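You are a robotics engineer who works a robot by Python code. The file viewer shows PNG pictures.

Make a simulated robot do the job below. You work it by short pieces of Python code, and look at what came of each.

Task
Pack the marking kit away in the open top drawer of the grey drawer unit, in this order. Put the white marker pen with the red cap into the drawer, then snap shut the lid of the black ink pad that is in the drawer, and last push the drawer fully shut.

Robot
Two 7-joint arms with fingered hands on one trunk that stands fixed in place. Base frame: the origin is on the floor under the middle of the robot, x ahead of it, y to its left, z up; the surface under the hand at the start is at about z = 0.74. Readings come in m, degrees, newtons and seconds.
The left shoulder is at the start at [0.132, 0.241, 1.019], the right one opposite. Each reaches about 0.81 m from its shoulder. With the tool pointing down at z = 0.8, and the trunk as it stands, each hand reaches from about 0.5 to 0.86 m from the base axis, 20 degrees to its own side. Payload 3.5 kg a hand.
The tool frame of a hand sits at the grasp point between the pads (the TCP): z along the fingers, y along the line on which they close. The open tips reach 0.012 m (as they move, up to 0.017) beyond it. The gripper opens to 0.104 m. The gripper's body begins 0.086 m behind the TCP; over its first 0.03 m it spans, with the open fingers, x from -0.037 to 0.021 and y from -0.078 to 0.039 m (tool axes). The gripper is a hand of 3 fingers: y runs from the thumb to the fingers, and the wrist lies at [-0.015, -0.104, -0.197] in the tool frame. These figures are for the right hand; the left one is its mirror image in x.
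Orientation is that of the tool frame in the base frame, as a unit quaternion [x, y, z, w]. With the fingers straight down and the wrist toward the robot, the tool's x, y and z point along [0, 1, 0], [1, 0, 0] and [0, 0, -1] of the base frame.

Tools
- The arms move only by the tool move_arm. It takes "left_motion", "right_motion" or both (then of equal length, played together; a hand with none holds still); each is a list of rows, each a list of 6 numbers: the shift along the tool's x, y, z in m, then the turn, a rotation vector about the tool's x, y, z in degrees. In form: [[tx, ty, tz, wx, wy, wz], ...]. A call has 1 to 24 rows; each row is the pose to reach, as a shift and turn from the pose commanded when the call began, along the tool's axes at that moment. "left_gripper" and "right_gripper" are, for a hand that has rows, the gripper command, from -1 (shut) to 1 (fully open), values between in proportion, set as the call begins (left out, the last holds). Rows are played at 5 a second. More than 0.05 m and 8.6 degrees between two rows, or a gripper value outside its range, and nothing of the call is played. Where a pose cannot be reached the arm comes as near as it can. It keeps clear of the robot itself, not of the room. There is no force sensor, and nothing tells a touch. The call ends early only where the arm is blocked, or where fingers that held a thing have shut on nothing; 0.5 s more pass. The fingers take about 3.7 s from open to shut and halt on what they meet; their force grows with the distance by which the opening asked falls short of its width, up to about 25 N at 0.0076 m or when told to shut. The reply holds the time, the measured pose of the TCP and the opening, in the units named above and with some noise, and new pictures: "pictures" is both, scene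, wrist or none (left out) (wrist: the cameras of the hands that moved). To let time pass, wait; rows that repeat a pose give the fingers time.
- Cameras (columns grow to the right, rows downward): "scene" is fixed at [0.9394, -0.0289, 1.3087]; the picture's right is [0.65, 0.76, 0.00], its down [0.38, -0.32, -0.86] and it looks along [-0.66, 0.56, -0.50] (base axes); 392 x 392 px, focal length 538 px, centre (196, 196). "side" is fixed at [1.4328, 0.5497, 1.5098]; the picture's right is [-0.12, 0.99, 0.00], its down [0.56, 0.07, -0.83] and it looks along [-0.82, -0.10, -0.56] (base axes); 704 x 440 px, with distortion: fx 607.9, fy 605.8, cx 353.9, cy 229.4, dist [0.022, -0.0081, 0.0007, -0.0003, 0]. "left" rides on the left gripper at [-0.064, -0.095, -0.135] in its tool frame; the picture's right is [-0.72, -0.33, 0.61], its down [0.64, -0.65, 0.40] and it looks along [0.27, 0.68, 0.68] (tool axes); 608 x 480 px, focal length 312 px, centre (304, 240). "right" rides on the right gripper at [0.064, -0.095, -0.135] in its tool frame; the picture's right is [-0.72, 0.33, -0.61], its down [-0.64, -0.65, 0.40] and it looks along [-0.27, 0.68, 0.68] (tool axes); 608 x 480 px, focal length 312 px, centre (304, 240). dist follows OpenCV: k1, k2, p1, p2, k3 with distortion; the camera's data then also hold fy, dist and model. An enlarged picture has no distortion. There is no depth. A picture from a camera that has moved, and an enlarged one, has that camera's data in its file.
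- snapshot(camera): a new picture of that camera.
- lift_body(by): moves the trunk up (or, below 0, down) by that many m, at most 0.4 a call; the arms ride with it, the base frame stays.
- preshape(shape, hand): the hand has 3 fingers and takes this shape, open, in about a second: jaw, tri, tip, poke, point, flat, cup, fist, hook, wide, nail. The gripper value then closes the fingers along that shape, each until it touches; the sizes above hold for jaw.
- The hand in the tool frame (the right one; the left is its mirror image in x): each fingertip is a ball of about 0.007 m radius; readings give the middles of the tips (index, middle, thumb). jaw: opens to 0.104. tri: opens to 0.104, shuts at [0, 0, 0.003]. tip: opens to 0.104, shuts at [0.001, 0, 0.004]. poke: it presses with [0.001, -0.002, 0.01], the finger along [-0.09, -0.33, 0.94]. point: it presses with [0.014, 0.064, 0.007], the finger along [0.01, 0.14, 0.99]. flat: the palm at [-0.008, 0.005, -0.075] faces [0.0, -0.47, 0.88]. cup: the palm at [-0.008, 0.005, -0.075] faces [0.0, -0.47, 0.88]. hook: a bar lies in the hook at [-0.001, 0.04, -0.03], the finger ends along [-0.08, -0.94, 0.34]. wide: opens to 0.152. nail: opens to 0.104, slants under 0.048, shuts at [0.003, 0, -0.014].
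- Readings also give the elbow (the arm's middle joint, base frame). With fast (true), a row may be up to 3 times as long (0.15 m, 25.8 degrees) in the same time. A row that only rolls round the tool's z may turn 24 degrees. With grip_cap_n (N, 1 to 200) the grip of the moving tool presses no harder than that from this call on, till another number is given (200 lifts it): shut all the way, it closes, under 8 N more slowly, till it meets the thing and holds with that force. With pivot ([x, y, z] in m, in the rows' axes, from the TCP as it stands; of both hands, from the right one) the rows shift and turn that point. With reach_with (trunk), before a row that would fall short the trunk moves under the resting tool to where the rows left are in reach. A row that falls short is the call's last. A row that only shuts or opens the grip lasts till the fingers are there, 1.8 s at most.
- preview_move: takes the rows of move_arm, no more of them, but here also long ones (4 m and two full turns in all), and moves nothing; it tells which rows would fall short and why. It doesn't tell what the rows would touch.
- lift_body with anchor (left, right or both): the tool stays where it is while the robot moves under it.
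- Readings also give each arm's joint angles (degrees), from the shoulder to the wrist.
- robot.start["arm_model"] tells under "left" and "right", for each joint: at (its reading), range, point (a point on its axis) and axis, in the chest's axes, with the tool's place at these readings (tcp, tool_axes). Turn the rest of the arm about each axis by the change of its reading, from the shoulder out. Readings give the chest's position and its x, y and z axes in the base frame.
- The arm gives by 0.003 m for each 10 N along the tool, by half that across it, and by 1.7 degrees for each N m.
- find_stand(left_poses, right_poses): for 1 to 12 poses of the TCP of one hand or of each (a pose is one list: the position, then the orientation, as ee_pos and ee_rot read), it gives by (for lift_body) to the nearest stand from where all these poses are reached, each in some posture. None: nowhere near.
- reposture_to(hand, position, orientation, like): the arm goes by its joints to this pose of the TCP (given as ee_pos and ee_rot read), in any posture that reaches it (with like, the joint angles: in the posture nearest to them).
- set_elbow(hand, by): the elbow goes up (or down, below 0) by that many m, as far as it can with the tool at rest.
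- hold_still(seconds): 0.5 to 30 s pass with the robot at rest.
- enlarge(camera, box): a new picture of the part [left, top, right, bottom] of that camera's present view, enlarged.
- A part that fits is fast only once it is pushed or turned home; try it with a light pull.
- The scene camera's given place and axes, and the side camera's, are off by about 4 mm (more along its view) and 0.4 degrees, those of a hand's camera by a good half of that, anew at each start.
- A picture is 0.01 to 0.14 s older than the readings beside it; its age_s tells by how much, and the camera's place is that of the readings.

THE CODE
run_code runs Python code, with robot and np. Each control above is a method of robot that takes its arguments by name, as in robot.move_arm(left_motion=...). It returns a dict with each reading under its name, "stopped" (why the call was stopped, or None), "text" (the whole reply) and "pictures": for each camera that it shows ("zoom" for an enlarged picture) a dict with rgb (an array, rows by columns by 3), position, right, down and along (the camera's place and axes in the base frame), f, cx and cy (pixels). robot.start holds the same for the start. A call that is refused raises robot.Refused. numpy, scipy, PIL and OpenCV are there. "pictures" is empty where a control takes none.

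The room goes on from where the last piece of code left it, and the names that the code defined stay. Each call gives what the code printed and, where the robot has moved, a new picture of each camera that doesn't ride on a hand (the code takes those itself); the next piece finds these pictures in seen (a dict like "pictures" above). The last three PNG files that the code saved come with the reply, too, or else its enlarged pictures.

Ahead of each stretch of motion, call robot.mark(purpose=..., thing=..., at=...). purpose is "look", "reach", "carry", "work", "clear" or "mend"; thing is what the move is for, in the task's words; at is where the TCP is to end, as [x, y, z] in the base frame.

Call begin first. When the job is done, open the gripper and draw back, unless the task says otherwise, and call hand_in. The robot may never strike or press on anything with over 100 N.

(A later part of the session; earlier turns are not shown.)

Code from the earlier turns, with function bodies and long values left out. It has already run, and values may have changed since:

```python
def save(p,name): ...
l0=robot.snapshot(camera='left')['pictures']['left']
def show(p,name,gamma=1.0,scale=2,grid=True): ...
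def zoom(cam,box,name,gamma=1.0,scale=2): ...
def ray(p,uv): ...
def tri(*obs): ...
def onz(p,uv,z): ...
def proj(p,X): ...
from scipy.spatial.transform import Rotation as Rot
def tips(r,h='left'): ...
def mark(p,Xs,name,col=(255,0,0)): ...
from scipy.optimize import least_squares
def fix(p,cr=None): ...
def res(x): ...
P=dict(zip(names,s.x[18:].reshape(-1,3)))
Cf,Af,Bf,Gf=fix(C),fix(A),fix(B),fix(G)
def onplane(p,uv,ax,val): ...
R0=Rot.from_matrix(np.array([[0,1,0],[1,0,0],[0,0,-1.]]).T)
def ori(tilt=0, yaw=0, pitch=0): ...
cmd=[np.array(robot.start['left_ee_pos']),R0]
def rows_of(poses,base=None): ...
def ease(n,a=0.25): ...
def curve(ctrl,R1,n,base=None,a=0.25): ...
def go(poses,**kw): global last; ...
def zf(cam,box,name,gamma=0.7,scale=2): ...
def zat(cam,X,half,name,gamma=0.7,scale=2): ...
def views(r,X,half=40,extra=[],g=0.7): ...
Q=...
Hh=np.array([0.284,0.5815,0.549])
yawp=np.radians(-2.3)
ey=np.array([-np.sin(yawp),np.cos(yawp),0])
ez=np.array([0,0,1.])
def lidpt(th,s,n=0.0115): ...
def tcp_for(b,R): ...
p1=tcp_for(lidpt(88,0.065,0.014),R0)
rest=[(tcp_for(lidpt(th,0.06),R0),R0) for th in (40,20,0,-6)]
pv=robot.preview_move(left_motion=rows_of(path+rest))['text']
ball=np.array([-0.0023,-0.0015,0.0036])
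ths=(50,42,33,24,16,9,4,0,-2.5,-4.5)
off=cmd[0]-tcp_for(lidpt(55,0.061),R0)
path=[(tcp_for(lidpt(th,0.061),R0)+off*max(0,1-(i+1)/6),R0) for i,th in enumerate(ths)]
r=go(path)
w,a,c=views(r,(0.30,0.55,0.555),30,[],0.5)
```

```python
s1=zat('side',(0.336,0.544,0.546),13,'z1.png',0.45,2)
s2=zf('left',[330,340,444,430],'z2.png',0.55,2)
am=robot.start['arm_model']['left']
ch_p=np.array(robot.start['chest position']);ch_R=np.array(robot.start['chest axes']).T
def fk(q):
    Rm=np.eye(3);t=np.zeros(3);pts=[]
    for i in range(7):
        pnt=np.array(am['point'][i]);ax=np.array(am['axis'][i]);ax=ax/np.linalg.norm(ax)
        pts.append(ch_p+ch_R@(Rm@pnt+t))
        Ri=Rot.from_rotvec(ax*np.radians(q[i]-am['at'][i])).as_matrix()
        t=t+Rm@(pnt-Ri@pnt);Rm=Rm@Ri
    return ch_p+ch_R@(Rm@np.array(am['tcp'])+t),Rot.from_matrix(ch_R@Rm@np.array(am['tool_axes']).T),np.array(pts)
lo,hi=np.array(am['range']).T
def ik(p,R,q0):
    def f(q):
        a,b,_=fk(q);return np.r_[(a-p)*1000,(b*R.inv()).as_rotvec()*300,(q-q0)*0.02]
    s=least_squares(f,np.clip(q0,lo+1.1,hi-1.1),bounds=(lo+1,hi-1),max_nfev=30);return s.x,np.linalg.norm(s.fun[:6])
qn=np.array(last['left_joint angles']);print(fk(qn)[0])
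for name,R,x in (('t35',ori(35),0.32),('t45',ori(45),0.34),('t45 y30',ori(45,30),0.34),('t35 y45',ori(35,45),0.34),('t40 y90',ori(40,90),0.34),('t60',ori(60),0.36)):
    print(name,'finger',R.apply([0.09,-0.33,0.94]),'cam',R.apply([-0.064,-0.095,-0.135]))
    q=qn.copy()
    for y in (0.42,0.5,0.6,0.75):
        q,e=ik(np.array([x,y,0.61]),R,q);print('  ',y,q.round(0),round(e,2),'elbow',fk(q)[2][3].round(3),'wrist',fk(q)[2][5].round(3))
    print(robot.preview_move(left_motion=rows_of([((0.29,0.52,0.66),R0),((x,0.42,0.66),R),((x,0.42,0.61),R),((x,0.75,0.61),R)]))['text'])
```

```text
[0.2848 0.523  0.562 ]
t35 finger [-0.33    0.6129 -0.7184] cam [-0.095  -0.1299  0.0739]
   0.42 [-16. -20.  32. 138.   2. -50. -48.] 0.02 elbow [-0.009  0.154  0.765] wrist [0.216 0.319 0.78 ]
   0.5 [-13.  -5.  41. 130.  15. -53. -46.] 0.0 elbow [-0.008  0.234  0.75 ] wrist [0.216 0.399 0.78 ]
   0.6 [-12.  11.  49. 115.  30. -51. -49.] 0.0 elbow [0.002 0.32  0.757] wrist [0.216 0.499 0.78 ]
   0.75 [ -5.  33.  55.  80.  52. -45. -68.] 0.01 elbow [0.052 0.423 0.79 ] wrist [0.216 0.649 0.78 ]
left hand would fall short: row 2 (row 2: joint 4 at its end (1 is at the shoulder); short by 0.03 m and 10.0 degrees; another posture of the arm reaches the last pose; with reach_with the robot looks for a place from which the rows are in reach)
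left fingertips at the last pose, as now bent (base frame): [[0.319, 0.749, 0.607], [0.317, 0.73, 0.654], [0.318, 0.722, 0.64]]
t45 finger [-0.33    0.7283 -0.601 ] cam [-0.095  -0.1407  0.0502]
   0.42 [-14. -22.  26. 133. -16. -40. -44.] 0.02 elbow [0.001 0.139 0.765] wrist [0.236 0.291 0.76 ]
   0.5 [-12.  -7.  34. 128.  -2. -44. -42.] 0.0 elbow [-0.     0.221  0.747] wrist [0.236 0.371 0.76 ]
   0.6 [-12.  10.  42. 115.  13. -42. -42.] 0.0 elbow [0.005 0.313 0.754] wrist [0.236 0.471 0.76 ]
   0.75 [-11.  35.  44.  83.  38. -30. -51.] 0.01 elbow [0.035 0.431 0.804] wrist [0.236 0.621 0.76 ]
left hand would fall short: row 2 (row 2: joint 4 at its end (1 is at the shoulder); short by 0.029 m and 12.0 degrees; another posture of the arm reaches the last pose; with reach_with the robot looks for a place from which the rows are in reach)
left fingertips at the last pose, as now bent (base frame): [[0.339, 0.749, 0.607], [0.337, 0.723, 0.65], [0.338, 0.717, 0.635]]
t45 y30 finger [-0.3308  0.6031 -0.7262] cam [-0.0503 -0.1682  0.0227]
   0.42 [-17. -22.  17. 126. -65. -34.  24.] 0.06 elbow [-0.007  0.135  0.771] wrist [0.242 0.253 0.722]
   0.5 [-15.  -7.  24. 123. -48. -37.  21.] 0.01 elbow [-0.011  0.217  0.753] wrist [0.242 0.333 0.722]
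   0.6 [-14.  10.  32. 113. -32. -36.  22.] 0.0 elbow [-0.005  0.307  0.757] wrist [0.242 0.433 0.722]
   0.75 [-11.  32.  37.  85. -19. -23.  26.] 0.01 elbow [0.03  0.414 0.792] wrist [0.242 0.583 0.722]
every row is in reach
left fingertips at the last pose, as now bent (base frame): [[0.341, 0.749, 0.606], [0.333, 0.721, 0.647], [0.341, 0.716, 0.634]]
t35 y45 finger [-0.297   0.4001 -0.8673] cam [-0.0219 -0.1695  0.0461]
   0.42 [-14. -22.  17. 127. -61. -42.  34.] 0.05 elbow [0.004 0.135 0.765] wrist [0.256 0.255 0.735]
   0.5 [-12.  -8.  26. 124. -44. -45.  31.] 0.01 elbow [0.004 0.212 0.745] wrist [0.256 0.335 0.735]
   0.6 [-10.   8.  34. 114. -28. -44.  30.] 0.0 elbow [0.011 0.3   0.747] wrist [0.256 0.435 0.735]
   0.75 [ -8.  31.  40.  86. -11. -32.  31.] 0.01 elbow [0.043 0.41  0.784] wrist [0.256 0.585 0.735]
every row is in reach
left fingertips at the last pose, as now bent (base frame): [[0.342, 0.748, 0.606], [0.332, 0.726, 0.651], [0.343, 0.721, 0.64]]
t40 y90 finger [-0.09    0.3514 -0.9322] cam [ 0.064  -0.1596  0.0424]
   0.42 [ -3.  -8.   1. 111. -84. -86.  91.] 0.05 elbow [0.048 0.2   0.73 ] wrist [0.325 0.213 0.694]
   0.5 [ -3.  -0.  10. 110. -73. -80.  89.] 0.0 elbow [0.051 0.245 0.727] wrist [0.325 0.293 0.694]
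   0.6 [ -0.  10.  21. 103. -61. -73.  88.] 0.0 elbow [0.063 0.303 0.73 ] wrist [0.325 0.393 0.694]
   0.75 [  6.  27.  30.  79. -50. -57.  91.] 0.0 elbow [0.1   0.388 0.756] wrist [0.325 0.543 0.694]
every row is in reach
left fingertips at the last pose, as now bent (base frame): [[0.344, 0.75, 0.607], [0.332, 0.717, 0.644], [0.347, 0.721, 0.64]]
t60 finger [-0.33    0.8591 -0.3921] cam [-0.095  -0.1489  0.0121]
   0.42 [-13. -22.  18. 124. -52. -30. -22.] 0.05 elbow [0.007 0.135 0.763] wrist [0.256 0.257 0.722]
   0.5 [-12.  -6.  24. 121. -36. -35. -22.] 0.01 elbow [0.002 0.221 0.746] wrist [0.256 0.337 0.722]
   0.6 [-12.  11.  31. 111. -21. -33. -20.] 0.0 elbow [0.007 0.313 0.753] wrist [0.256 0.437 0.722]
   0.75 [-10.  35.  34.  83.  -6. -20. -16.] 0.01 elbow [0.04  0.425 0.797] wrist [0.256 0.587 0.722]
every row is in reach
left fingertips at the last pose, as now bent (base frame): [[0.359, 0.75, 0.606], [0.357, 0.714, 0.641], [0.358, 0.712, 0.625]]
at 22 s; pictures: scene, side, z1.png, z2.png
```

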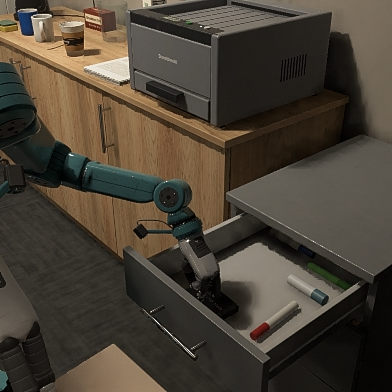

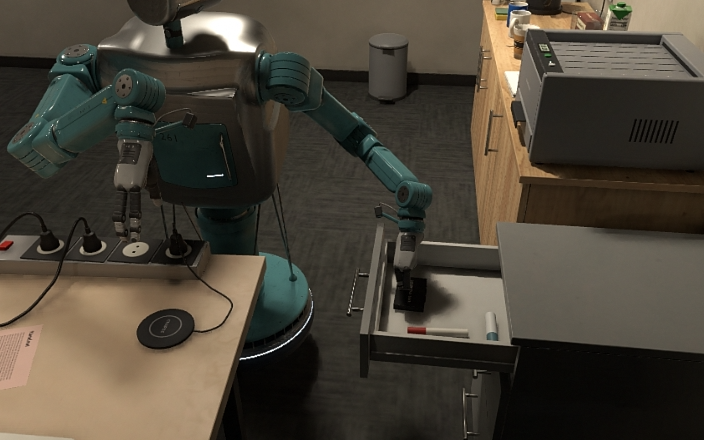

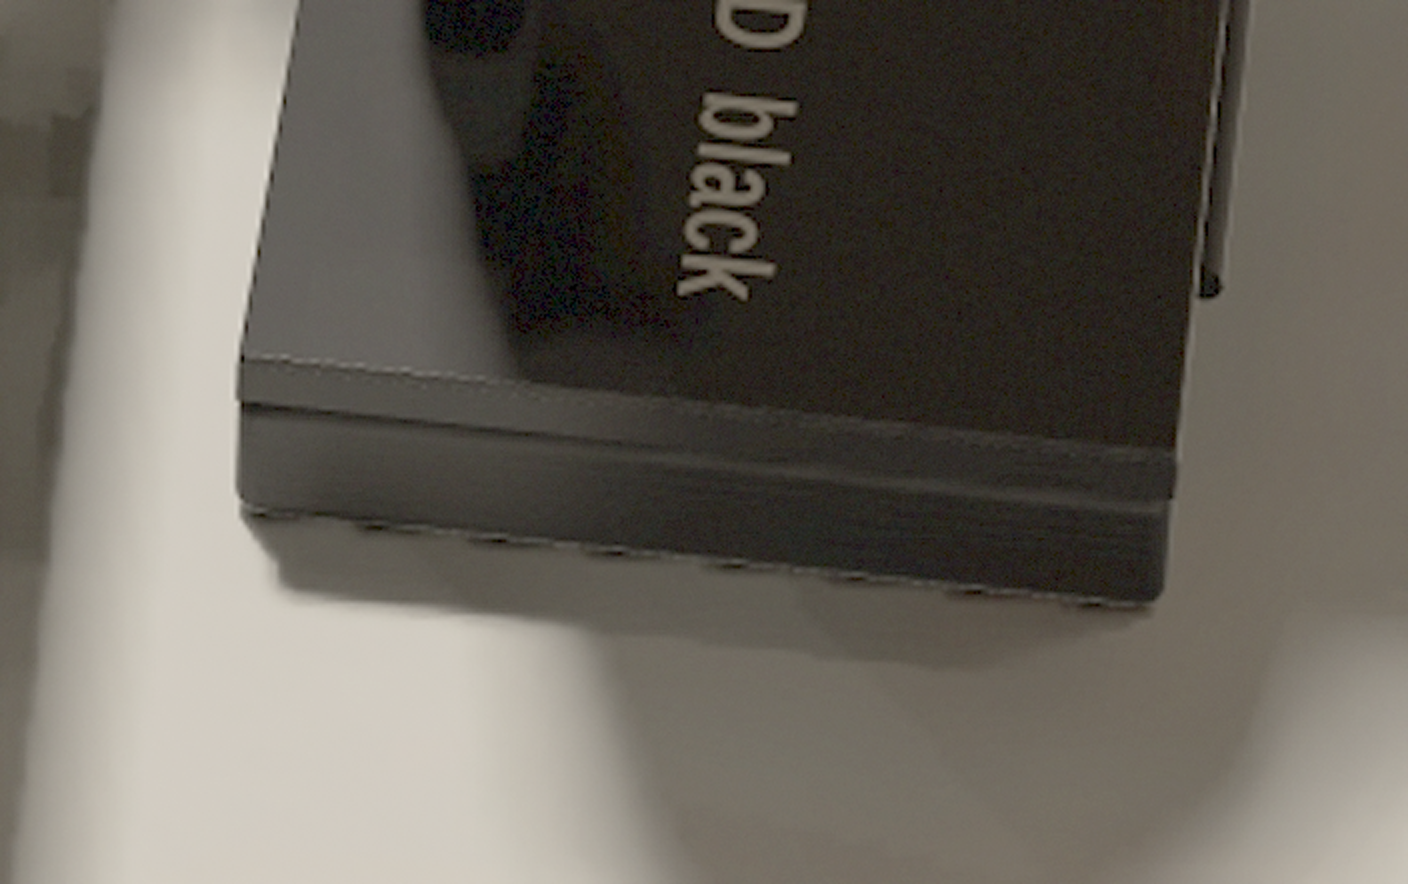

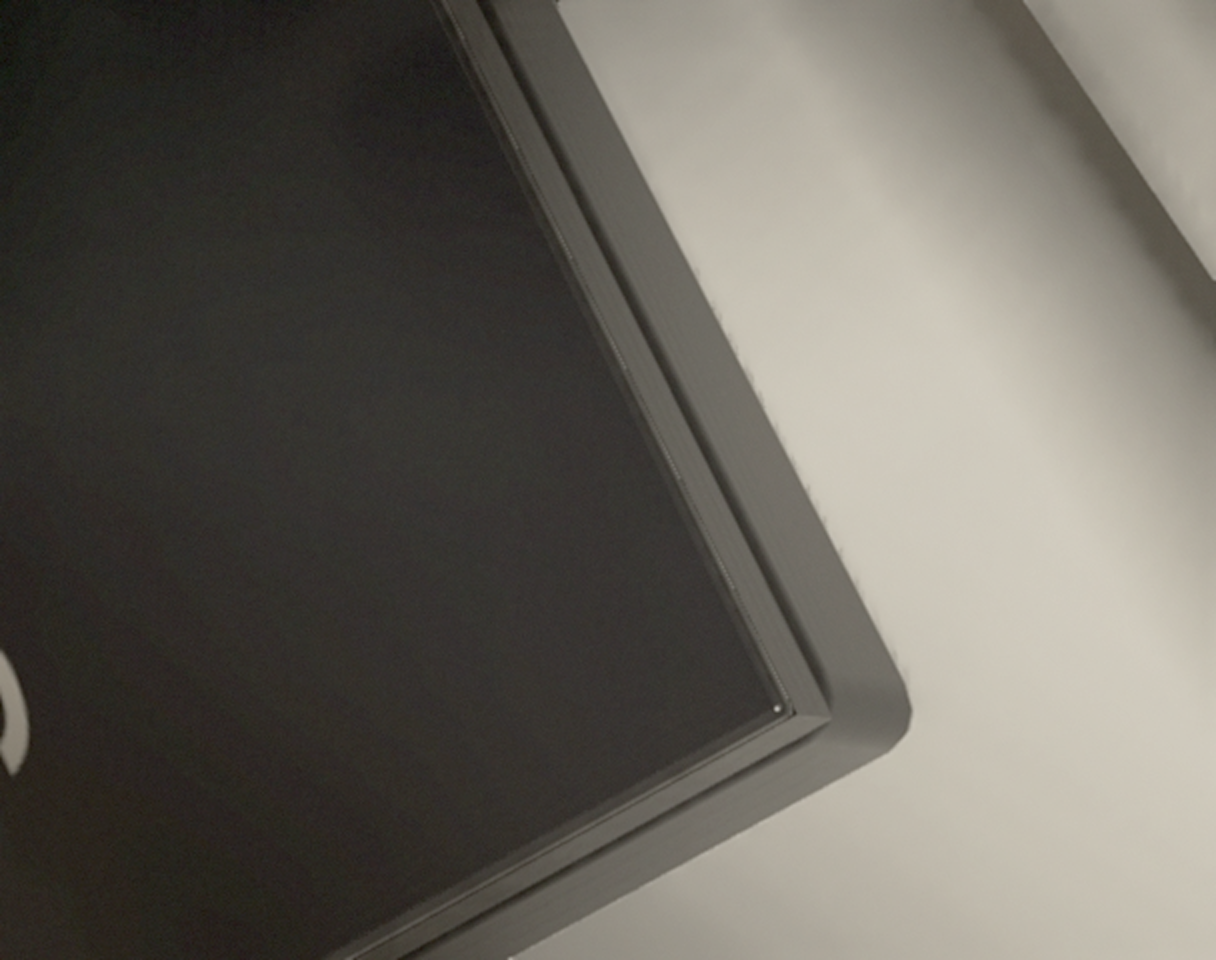

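```python
sd=dict(seen['side']);sd['cam']='side';sd=fix(sd);sc=dict(seen['scene']);sc['cam']='scene';sc=fix(sc)
print('desk corner',tri((sd,(265,256)),(sc,(113,344)),(fix(l0),(571,117))))
kn=tri((a,(465,290)),(c,(672,345)));print('knuckle',kn,R0.inv().apply(kn[0]-np.array(last['left_ee_pos'])))
def plan(R,x,zp=0.605):
    up=curve([(0.283,0.522,0.61),(0.30,0.52,0.645)],R0,6)
    over=curve([(0.33,0.50,0.675),(x,0.42,0.70),(x,0.415,0.65),(x,0.427,zp)],R,13,base=up[-1])
    return up,over
for name,R,x in (('55,0',ori(55),0.36),('55,10',ori(55,10),0.35),('60,10',ori(60,10),0.34),('60,15',ori(60,15),0.35),('55,10b',ori(55,10),0.38)):
    up,over=plan(R,x)
    print(name,robot.preview_move(left_motion=rows_of(up+over+[((x,0.6,0.605),R),((x,0.75,0.605),R)]))['text'])
for p,R_ in up+over: print(p,(p+R_.apply([-0.064,-0.095,-0.135])))
```

```text
desk corner (array([0.4266, 0.2357, 0.7378]), [0.0012, 0.0001, 0.0011])
knuckle (array([0.3222, 0.5439, 0.5947]), [0.0002, 0.0002]) [ 0.0208  0.038  -0.0301]
55,0 every row is in reach
left fingertips at the last pose, as now bent (base frame): [[0.359, 0.75, 0.601], [0.357, 0.717, 0.639], [0.358, 0.713, 0.624]]
55,10 left hand would fall short: row 13 (row 13: joint 4 at its end (1 is at the shoulder); short by 0.009 m and 3.0 degrees; another posture of the arm reaches the last pose; with reach_with the robot looks for a place from which the rows are in reach)
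left fingertips at the last pose, as now bent (base frame): [[0.35, 0.75, 0.601], [0.345, 0.716, 0.639], [0.349, 0.713, 0.623]]
60,10 left hand would fall short: row 13, 14, 16 (row 13: joint 4 at its end (1 is at the shoulder); short by 0.016 m and 6.0 degrees; another posture of the arm reaches the last pose; with reach_with the robot looks for a place from which the rows are in reach)
left fingertips at the last pose, as now bent (base frame): [[0.34, 0.75, 0.601], [0.335, 0.713, 0.636], [0.339, 0.711, 0.62]]
60,15 left hand would fall short: row 13 (row 13: joint 4 at its end (1 is at the shoulder); short by 0.013 m and 5.0 degrees; another posture of the arm reaches the last pose; with reach_with the robot looks for a place from which the rows are in reach)
left fingertips at the last pose, as now bent (base frame): [[0.35, 0.75, 0.601], [0.345, 0.713, 0.635], [0.35, 0.711, 0.62]]
55,10b every row is in reach
left fingertips at the last pose, as now bent (base frame): [[0.38, 0.75, 0.601], [0.375, 0.716, 0.639], [0.379, 0.713, 0.623]]
[0.2831 0.5221 0.5663] [0.1881 0.4581 0.7013]
[0.2841 0.5219 0.584 ] [0.1891 0.4579 0.719 ]
[0.2867 0.5216 0.6031] [0.1917 0.4576 0.7381]
[0.2911 0.5211 0.6219] [0.1961 0.4571 0.7569]
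[0.2971 0.5203 0.6386] [0.2021 0.4563 0.7736]
[0.3   0.52  0.645] [0.205 0.456 0.78 ]
[0.3023 0.5184 0.6473] [0.2073 0.4515 0.7809]
[0.308  0.5136 0.6524] [0.213  0.4398 0.7824]
[0.3171 0.5046 0.6595] [0.2222 0.4201 0.7828]
[0.3283 0.4918 0.6666] [0.2339 0.3944 0.7804]
[0.3394 0.4777 0.6717] [0.2458 0.3683 0.7747]
[0.3504 0.4628 0.6741] [0.2578 0.3425 0.7651]
[0.361  0.4476 0.6725] [0.2698 0.3176 0.7508]
[0.3705 0.4337 0.6649] [0.2808 0.2953 0.7293]
[0.3768 0.4249 0.65  ] [0.289  0.2795 0.6999]
[0.3794 0.4228 0.6319] [0.2936 0.2719 0.6669]
[0.3799 0.4243 0.6174] [0.2959 0.2701 0.6404]
[0.38   0.4261 0.6085] [0.2971 0.2704 0.6239]
[0.38  0.427 0.605] [0.2976 0.2708 0.6173]
at 22 s; pictures: scene, side
```

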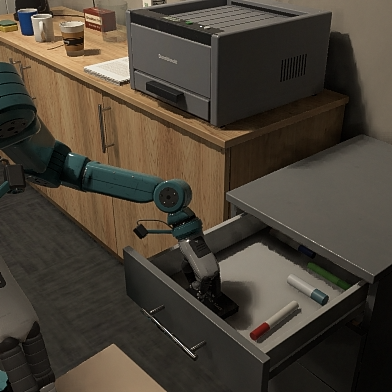

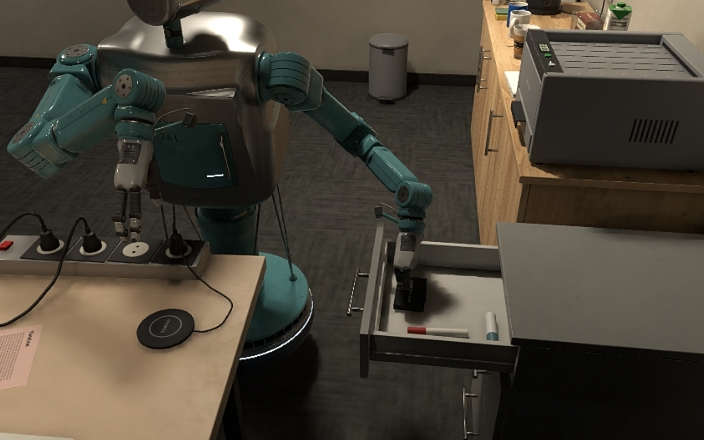

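```python
Rp=ori(55)
up,over=plan(Rp,0.36)
robot.mark(purpose='clear',thing='lid of the black ink pad',at=[0.30,0.52,0.645])
r=go(up)
s3=zat('side',(0.336,0.544,0.546),13,'z1.png',0.45,2)
s4=zat('left',(0.27,0.53,0.546),75,'z2.png',0.55,2)
s5=zat('scene',(0.32,0.55,0.546),22,'z3.png',0.45,2)
```

```text
stopped None err [0.0031 0.0011 0.0007] [ 0.2431 -0.081  -0.1621]
time: 24.0
left_ee_pos: [0.3031, 0.5211, 0.6457]
left_ee_rot: [0.708, 0.706, 0.002, -0.001]
left_grip_width: 0.0
left_shape: poke
left_fingertips: [[-0.0018, 0.0012, 0.0029], [0.0095, -0.0037, -0.0466], [-0.0058, -0.0025, -0.0402]]
left_joint angles: [-27.7, 26.0, 53.5, 117.9, 67.1, -64.1, -29.0]
left_elbow: [-0.0413, 0.3912, 0.8244]
left joints allow a turn about the tool's z of: [190.0, -290.0]
trunk travel left (down, up): [-0.119, 0.635]
chest position: [0.1136, -0.0004, 1.0245]
chest axes: [[0.9489, 0.0, -0.3156], [0.0, 1.0, 0.0], [0.3156, 0.0, 0.9489]]
at 24 s; pictures: scene, side, z1.png, z2.png, z3.png
```

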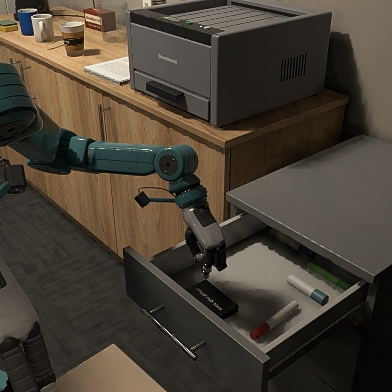

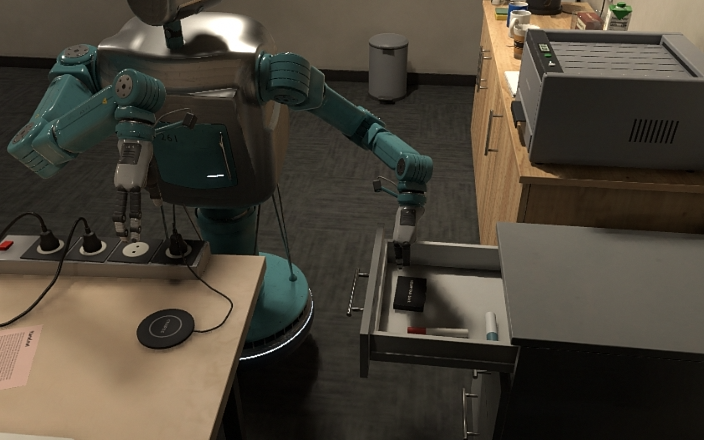

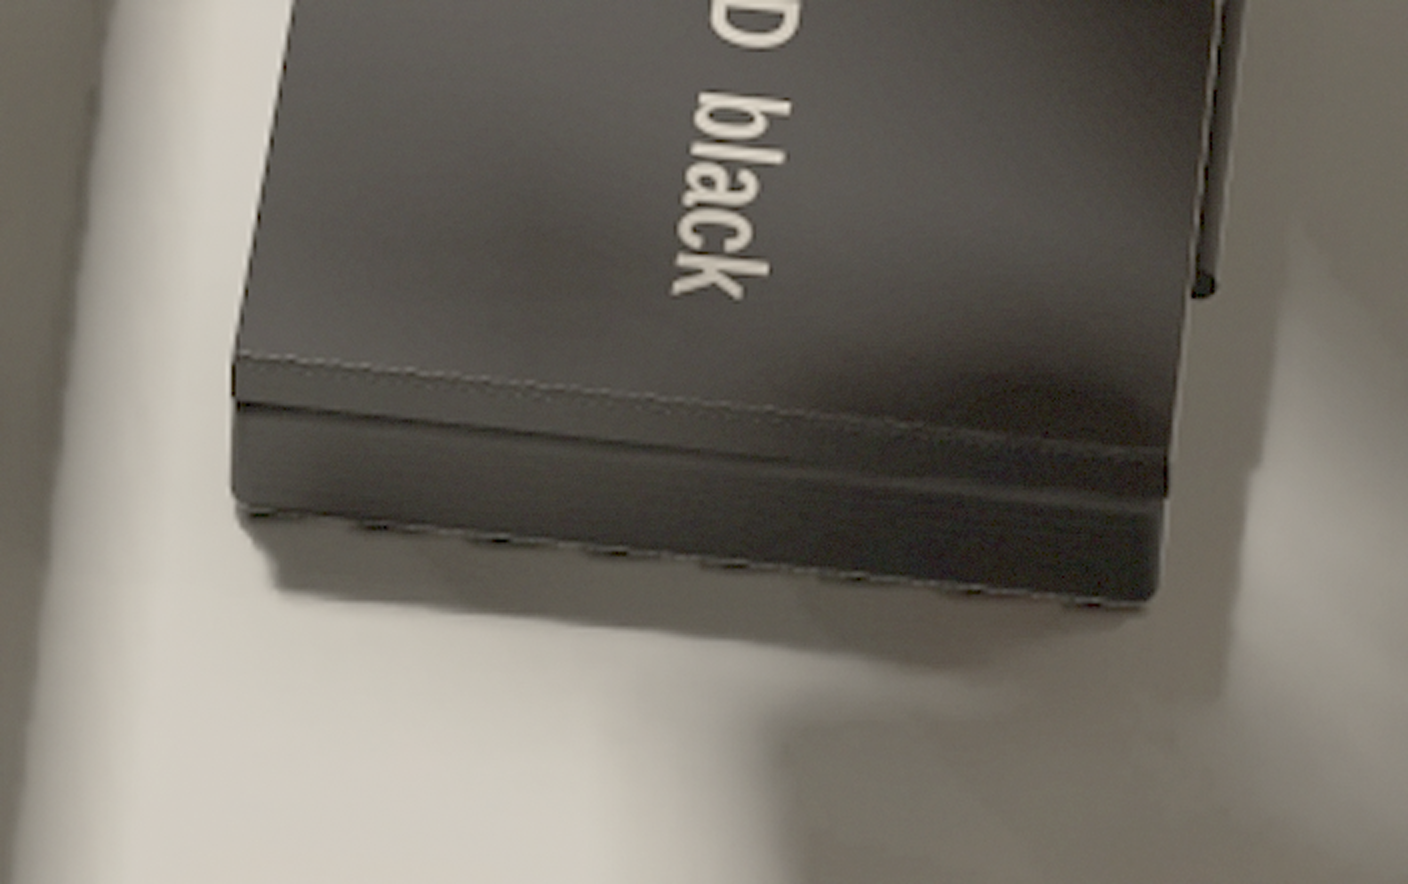

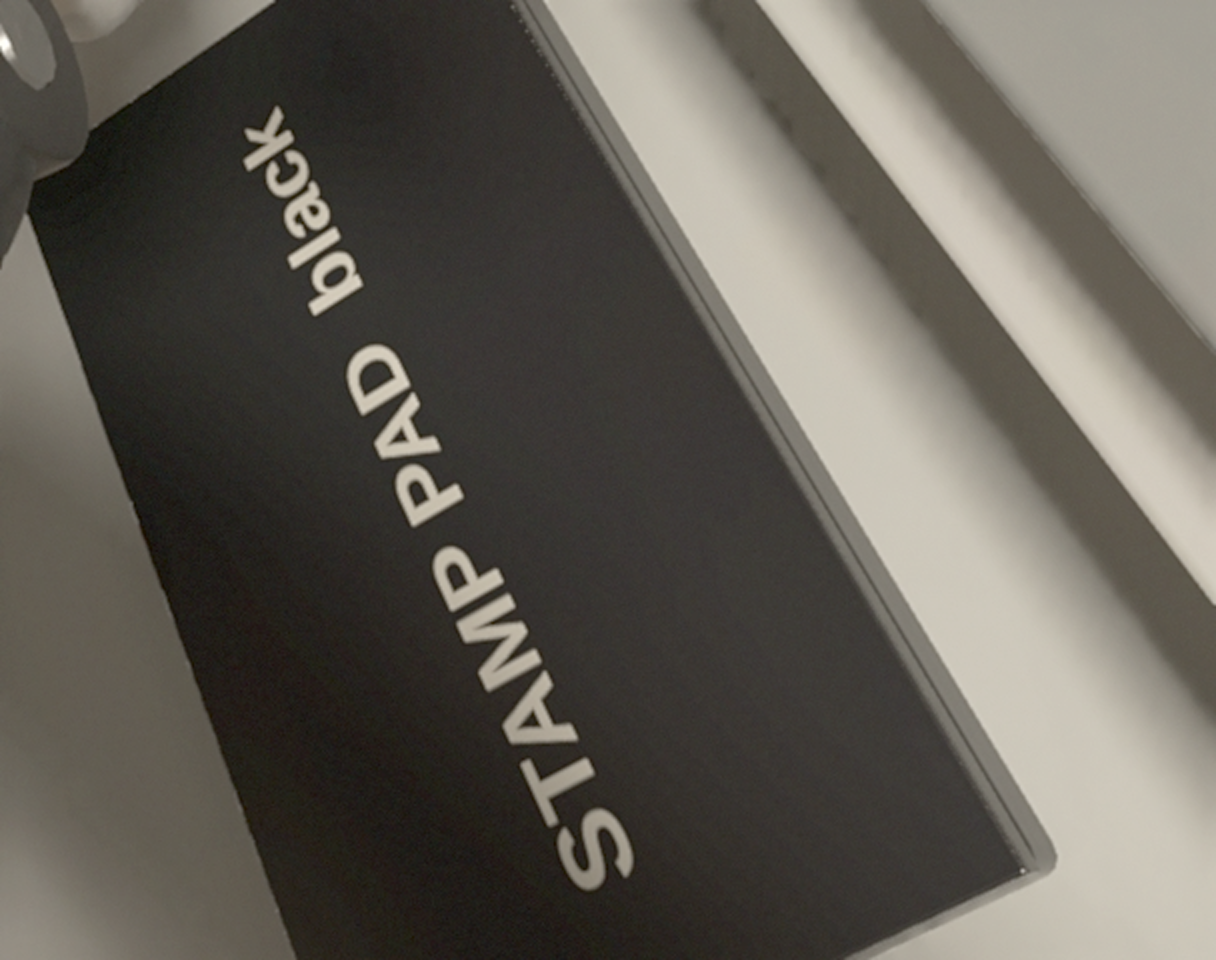

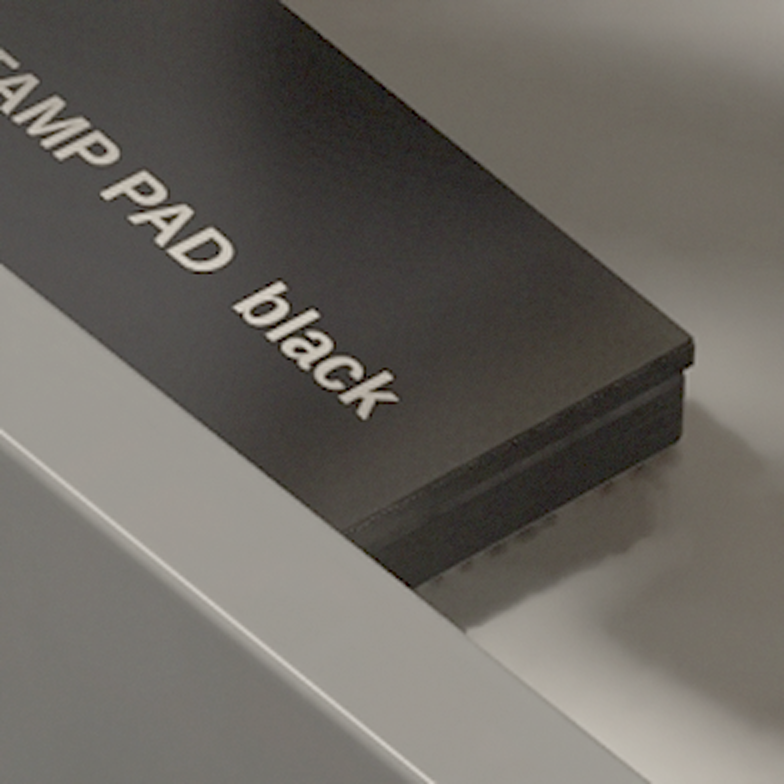

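```python
pv=robot.preview_move(left_motion=rows_of(over+[((0.36,0.6,0.605),Rp),((0.36,0.75,0.605),Rp)]))['text'];print(pv)
assert pv.startswith('every')
robot.mark(purpose='reach',thing='top drawer of the grey drawer unit',at=[0.36,0.427,0.605])
r=go(over)
w,a,c=views(r,(0.35,0.43,0.61),55,[],0.6)
```

```text
every row is in reach
left fingertips at the last pose, as now bent (base frame): [[0.362, 0.751, 0.602], [0.357, 0.717, 0.639], [0.358, 0.713, 0.624]]
stopped None err [0.0017 0.0001 0.001 ] [-0.0943 -0.0374  0.0719]
time: 27.0
left_ee_pos: [0.3617, 0.4271, 0.606]
left_ee_rot: [0.627, 0.628, 0.326, -0.326]
left_grip_width: 0.0
left_shape: poke
left_fingertips: [[-0.0018, 0.0012, 0.0029], [0.0095, -0.0037, -0.0466], [-0.0058, -0.0025, -0.0402]]
left_joint angles: [-18.0, 11.6, 0.2, 126.0, -48.5, -58.1, 5.4]
left_elbow: [-0.0176, 0.3003, 0.7637]
left joints allow a turn about the tool's z of: [240.0, -30.0]
trunk travel left (down, up): [-0.119, 0.635]
chest position: [0.1137, -0.0004, 1.0244]
chest axes: [[0.9488, 0.0, -0.3158], [0.0, 1.0, 0.0001], [0.3158, 0.0, 0.9488]]
[[0.3629 0.4284 0.6029]
 [0.358  0.3944 0.6406]
 [0.3592 0.3909 0.6244]]
at 27 s; pictures: scene, side, w.png, a.png, c.png
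```

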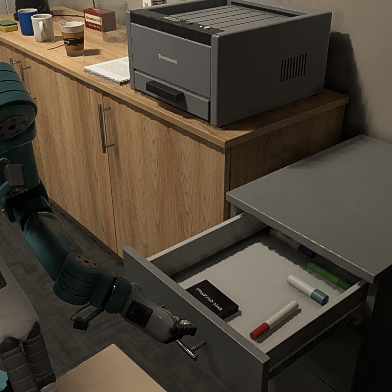

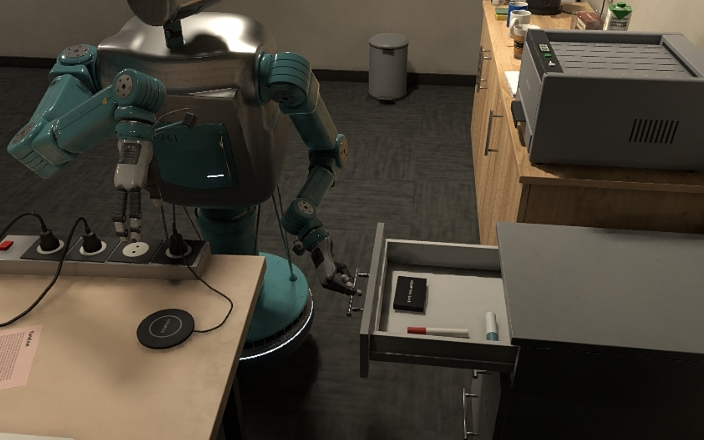

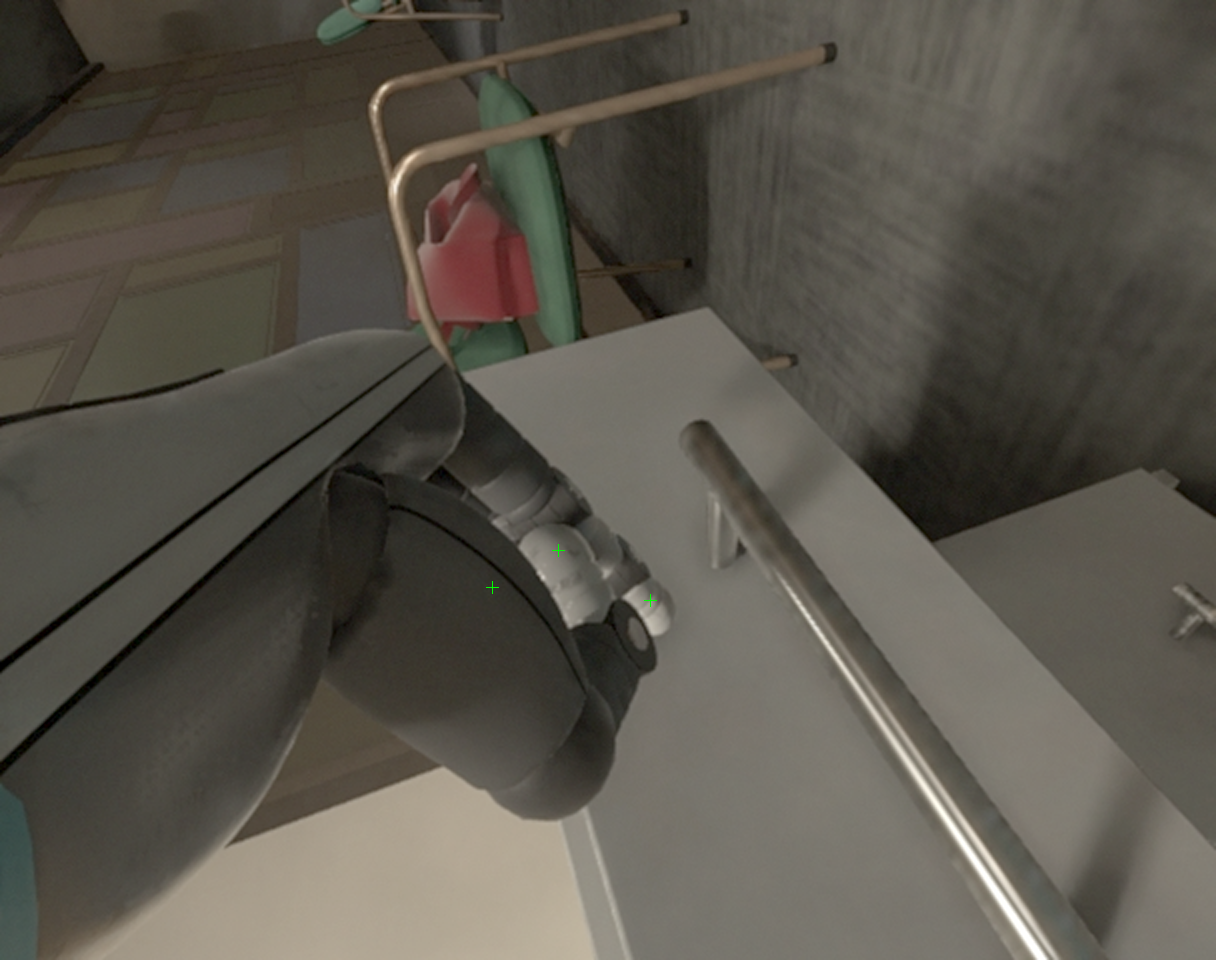

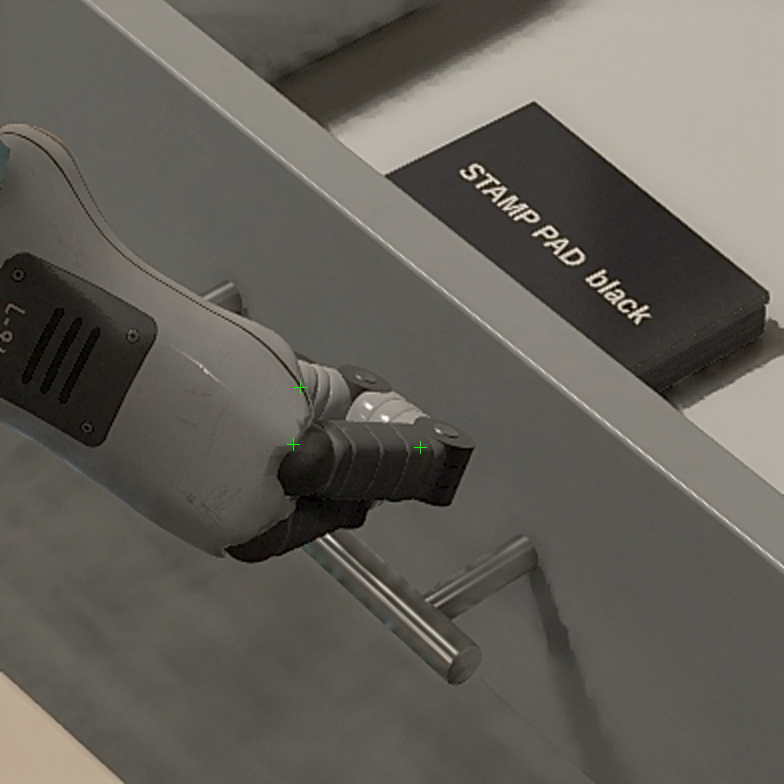

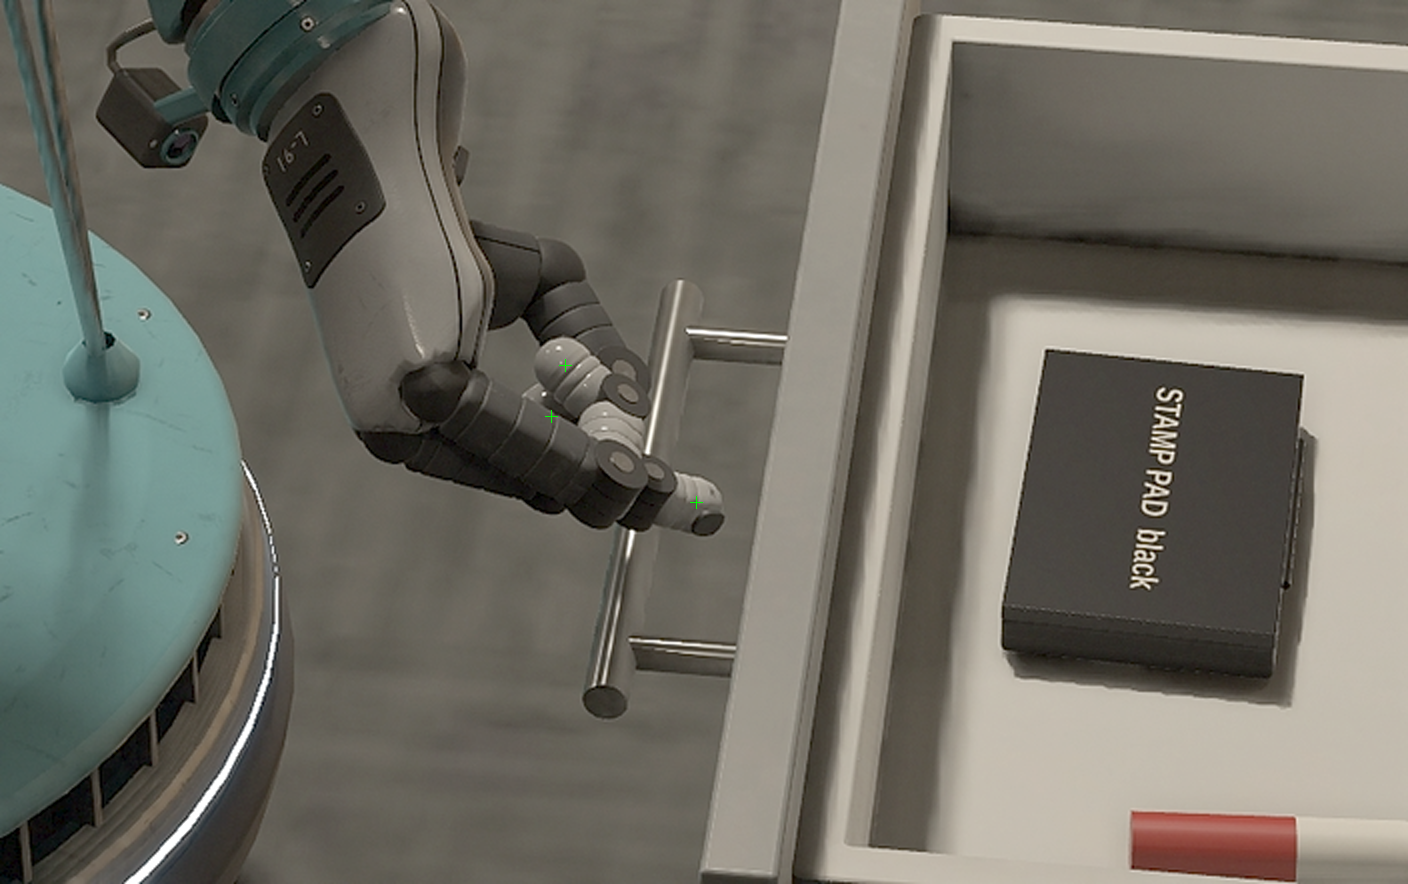

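```python
robot.mark(purpose='work',thing='top drawer of the grey drawer unit',at=[0.36,0.745,0.605])
ys=[0.431,0.436,0.439,0.4415]+list(0.4415+(0.545-0.4415)*ease(13,0.5))
print(np.diff(ys))
r=go([(np.array([0.36,y,0.605]),Rp) for y in ys])
print(tips(r))
A2=zf('scene',[150,170,392,392],'a.png',0.6,2.5)
C2=zf('side',[340,215,600,385],'c.png',0.6,2)
```

```text
[0.005  0.003  0.0025 0.0018 0.0041 0.0063 0.0085 0.0107 0.013  0.0146
 0.013  0.0107 0.0085 0.0063 0.0041 0.0018]
stopped None err [ 0.0012 -0.0017  0.0011] [-0.2754  0.      0.    ]
time: 30.9
left_ee_pos: [0.3612, 0.5433, 0.6061]
left_ee_rot: [0.628, 0.628, 0.325, -0.325]
left_grip_width: 0.0
left_shape: poke
left_fingertips: [[-0.0018, 0.0012, 0.0029], [0.0095, -0.0037, -0.0466], [-0.0058, -0.0025, -0.0402]]
left_joint angles: [-20.8, 25.3, 15.1, 118.4, -30.4, -48.9, 7.9]
left_elbow: [-0.0176, 0.3752, 0.7936]
left joints allow a turn about the tool's z of: [260.0, -40.0]
trunk travel left (down, up): [-0.119, 0.635]
chest position: [0.1137, -0.0006, 1.0242]
chest axes: [[0.9488, 0.0001, -0.316], [0.0, 1.0, 0.0003], [0.316, -0.0002, 0.9488]]
[[0.3624 0.5446 0.603 ]
 [0.3575 0.5107 0.6408]
 [0.3587 0.5071 0.6246]]
at 32 s; pictures: scene, side, a.png, c.png
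```

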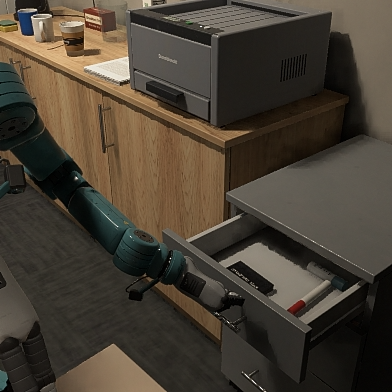

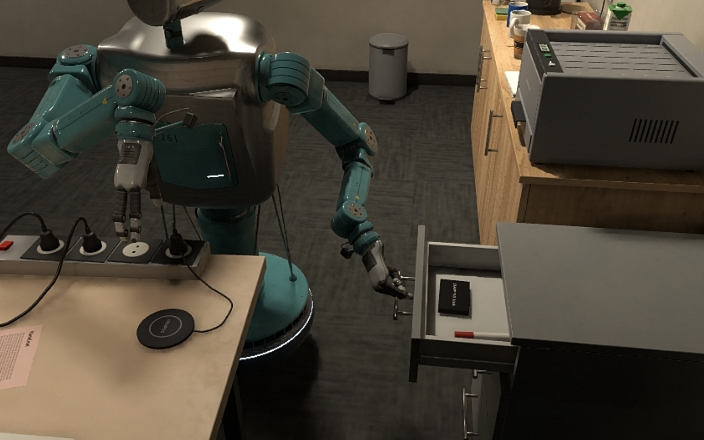

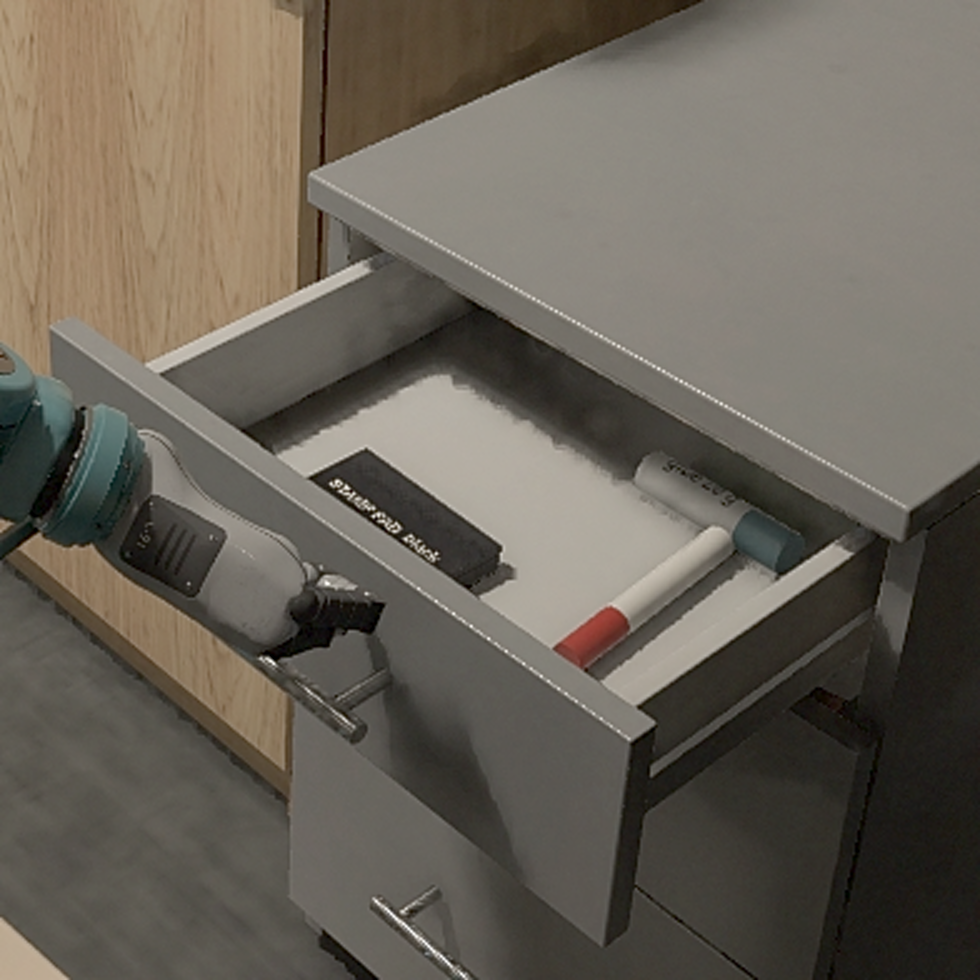

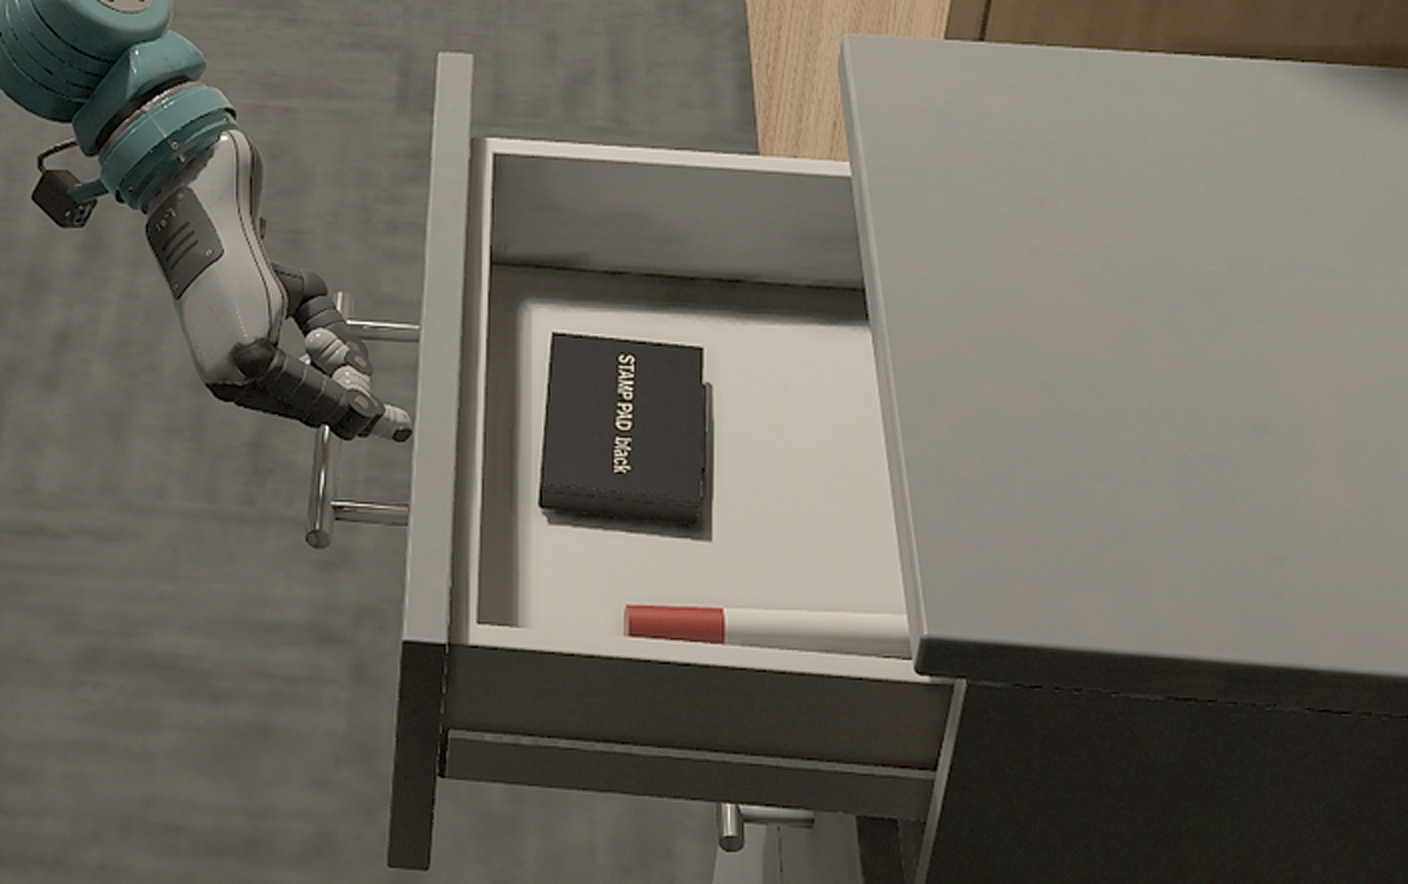

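```python
fr=tri((A2,(631,741)),(C2,(403,641)));print('front',fr,fr[0]-P['front near outer'])
g2=zf('scene',[290,245,360,315],'a.png',0.5,2.5)
print('glue before',onz(Bf,(519,799),0.5475),onz(Bf,(279,645),0.5475))
print('glue now',onz(A2,(792,555),0.5475),onz(A2,(652,470),0.5475))
print('lower front',onplane(A2,(290,905),0,0.110),onplane(A2,(294,700),0,0.110))
print(robot.snapshot(camera='scene')['text'])
```

```text
front (array([0.5274, 0.5546, 0.6329]), [0.0003, 0.0003]) [ 0.0008  0.1051 -0.    ]
glue before [0.44   0.7324 0.5475] [0.3432 0.7323 0.5475]
glue now [0.4403 0.8017 0.5475] [0.3436 0.8022 0.5475]
lower front [0.11   0.7495 0.0305] [0.11   0.7482 0.2361]
taken
at 35 s; pictures: a.png
```

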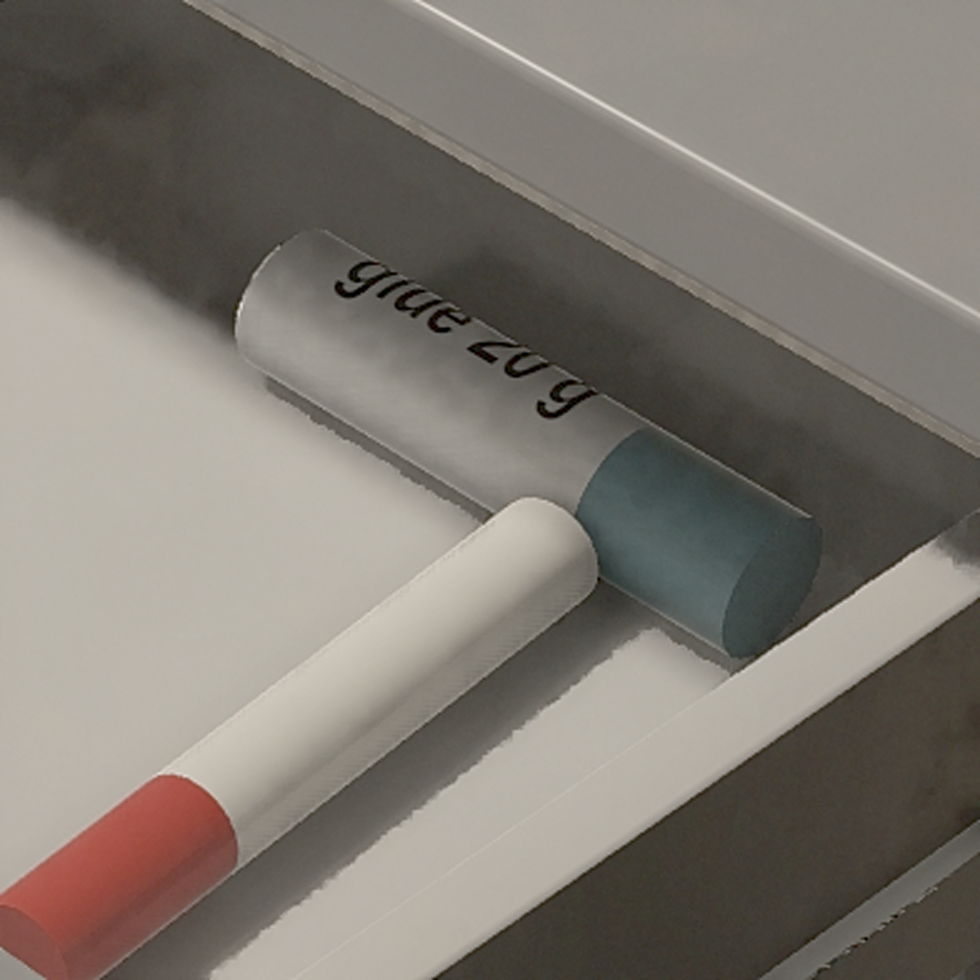

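```python
print('glue g2',onz(g2,(773,588),0.5475))
g3=zf('scene',[290,245,360,315],'a.png',0.5,2.5)
g4=zf('scene',[235,205,365,335],'b.png',0.4,2.5)
print('marker tail',onz(g2,(556,545),0.5455))
print(robot.snapshot(camera='scene').get('time'))
```

```text
glue g2 [0.4397 0.8012 0.5475]
marker tail [0.41   0.7859 0.5455]
None
at 38 s; pictures: a.png, b.png
```

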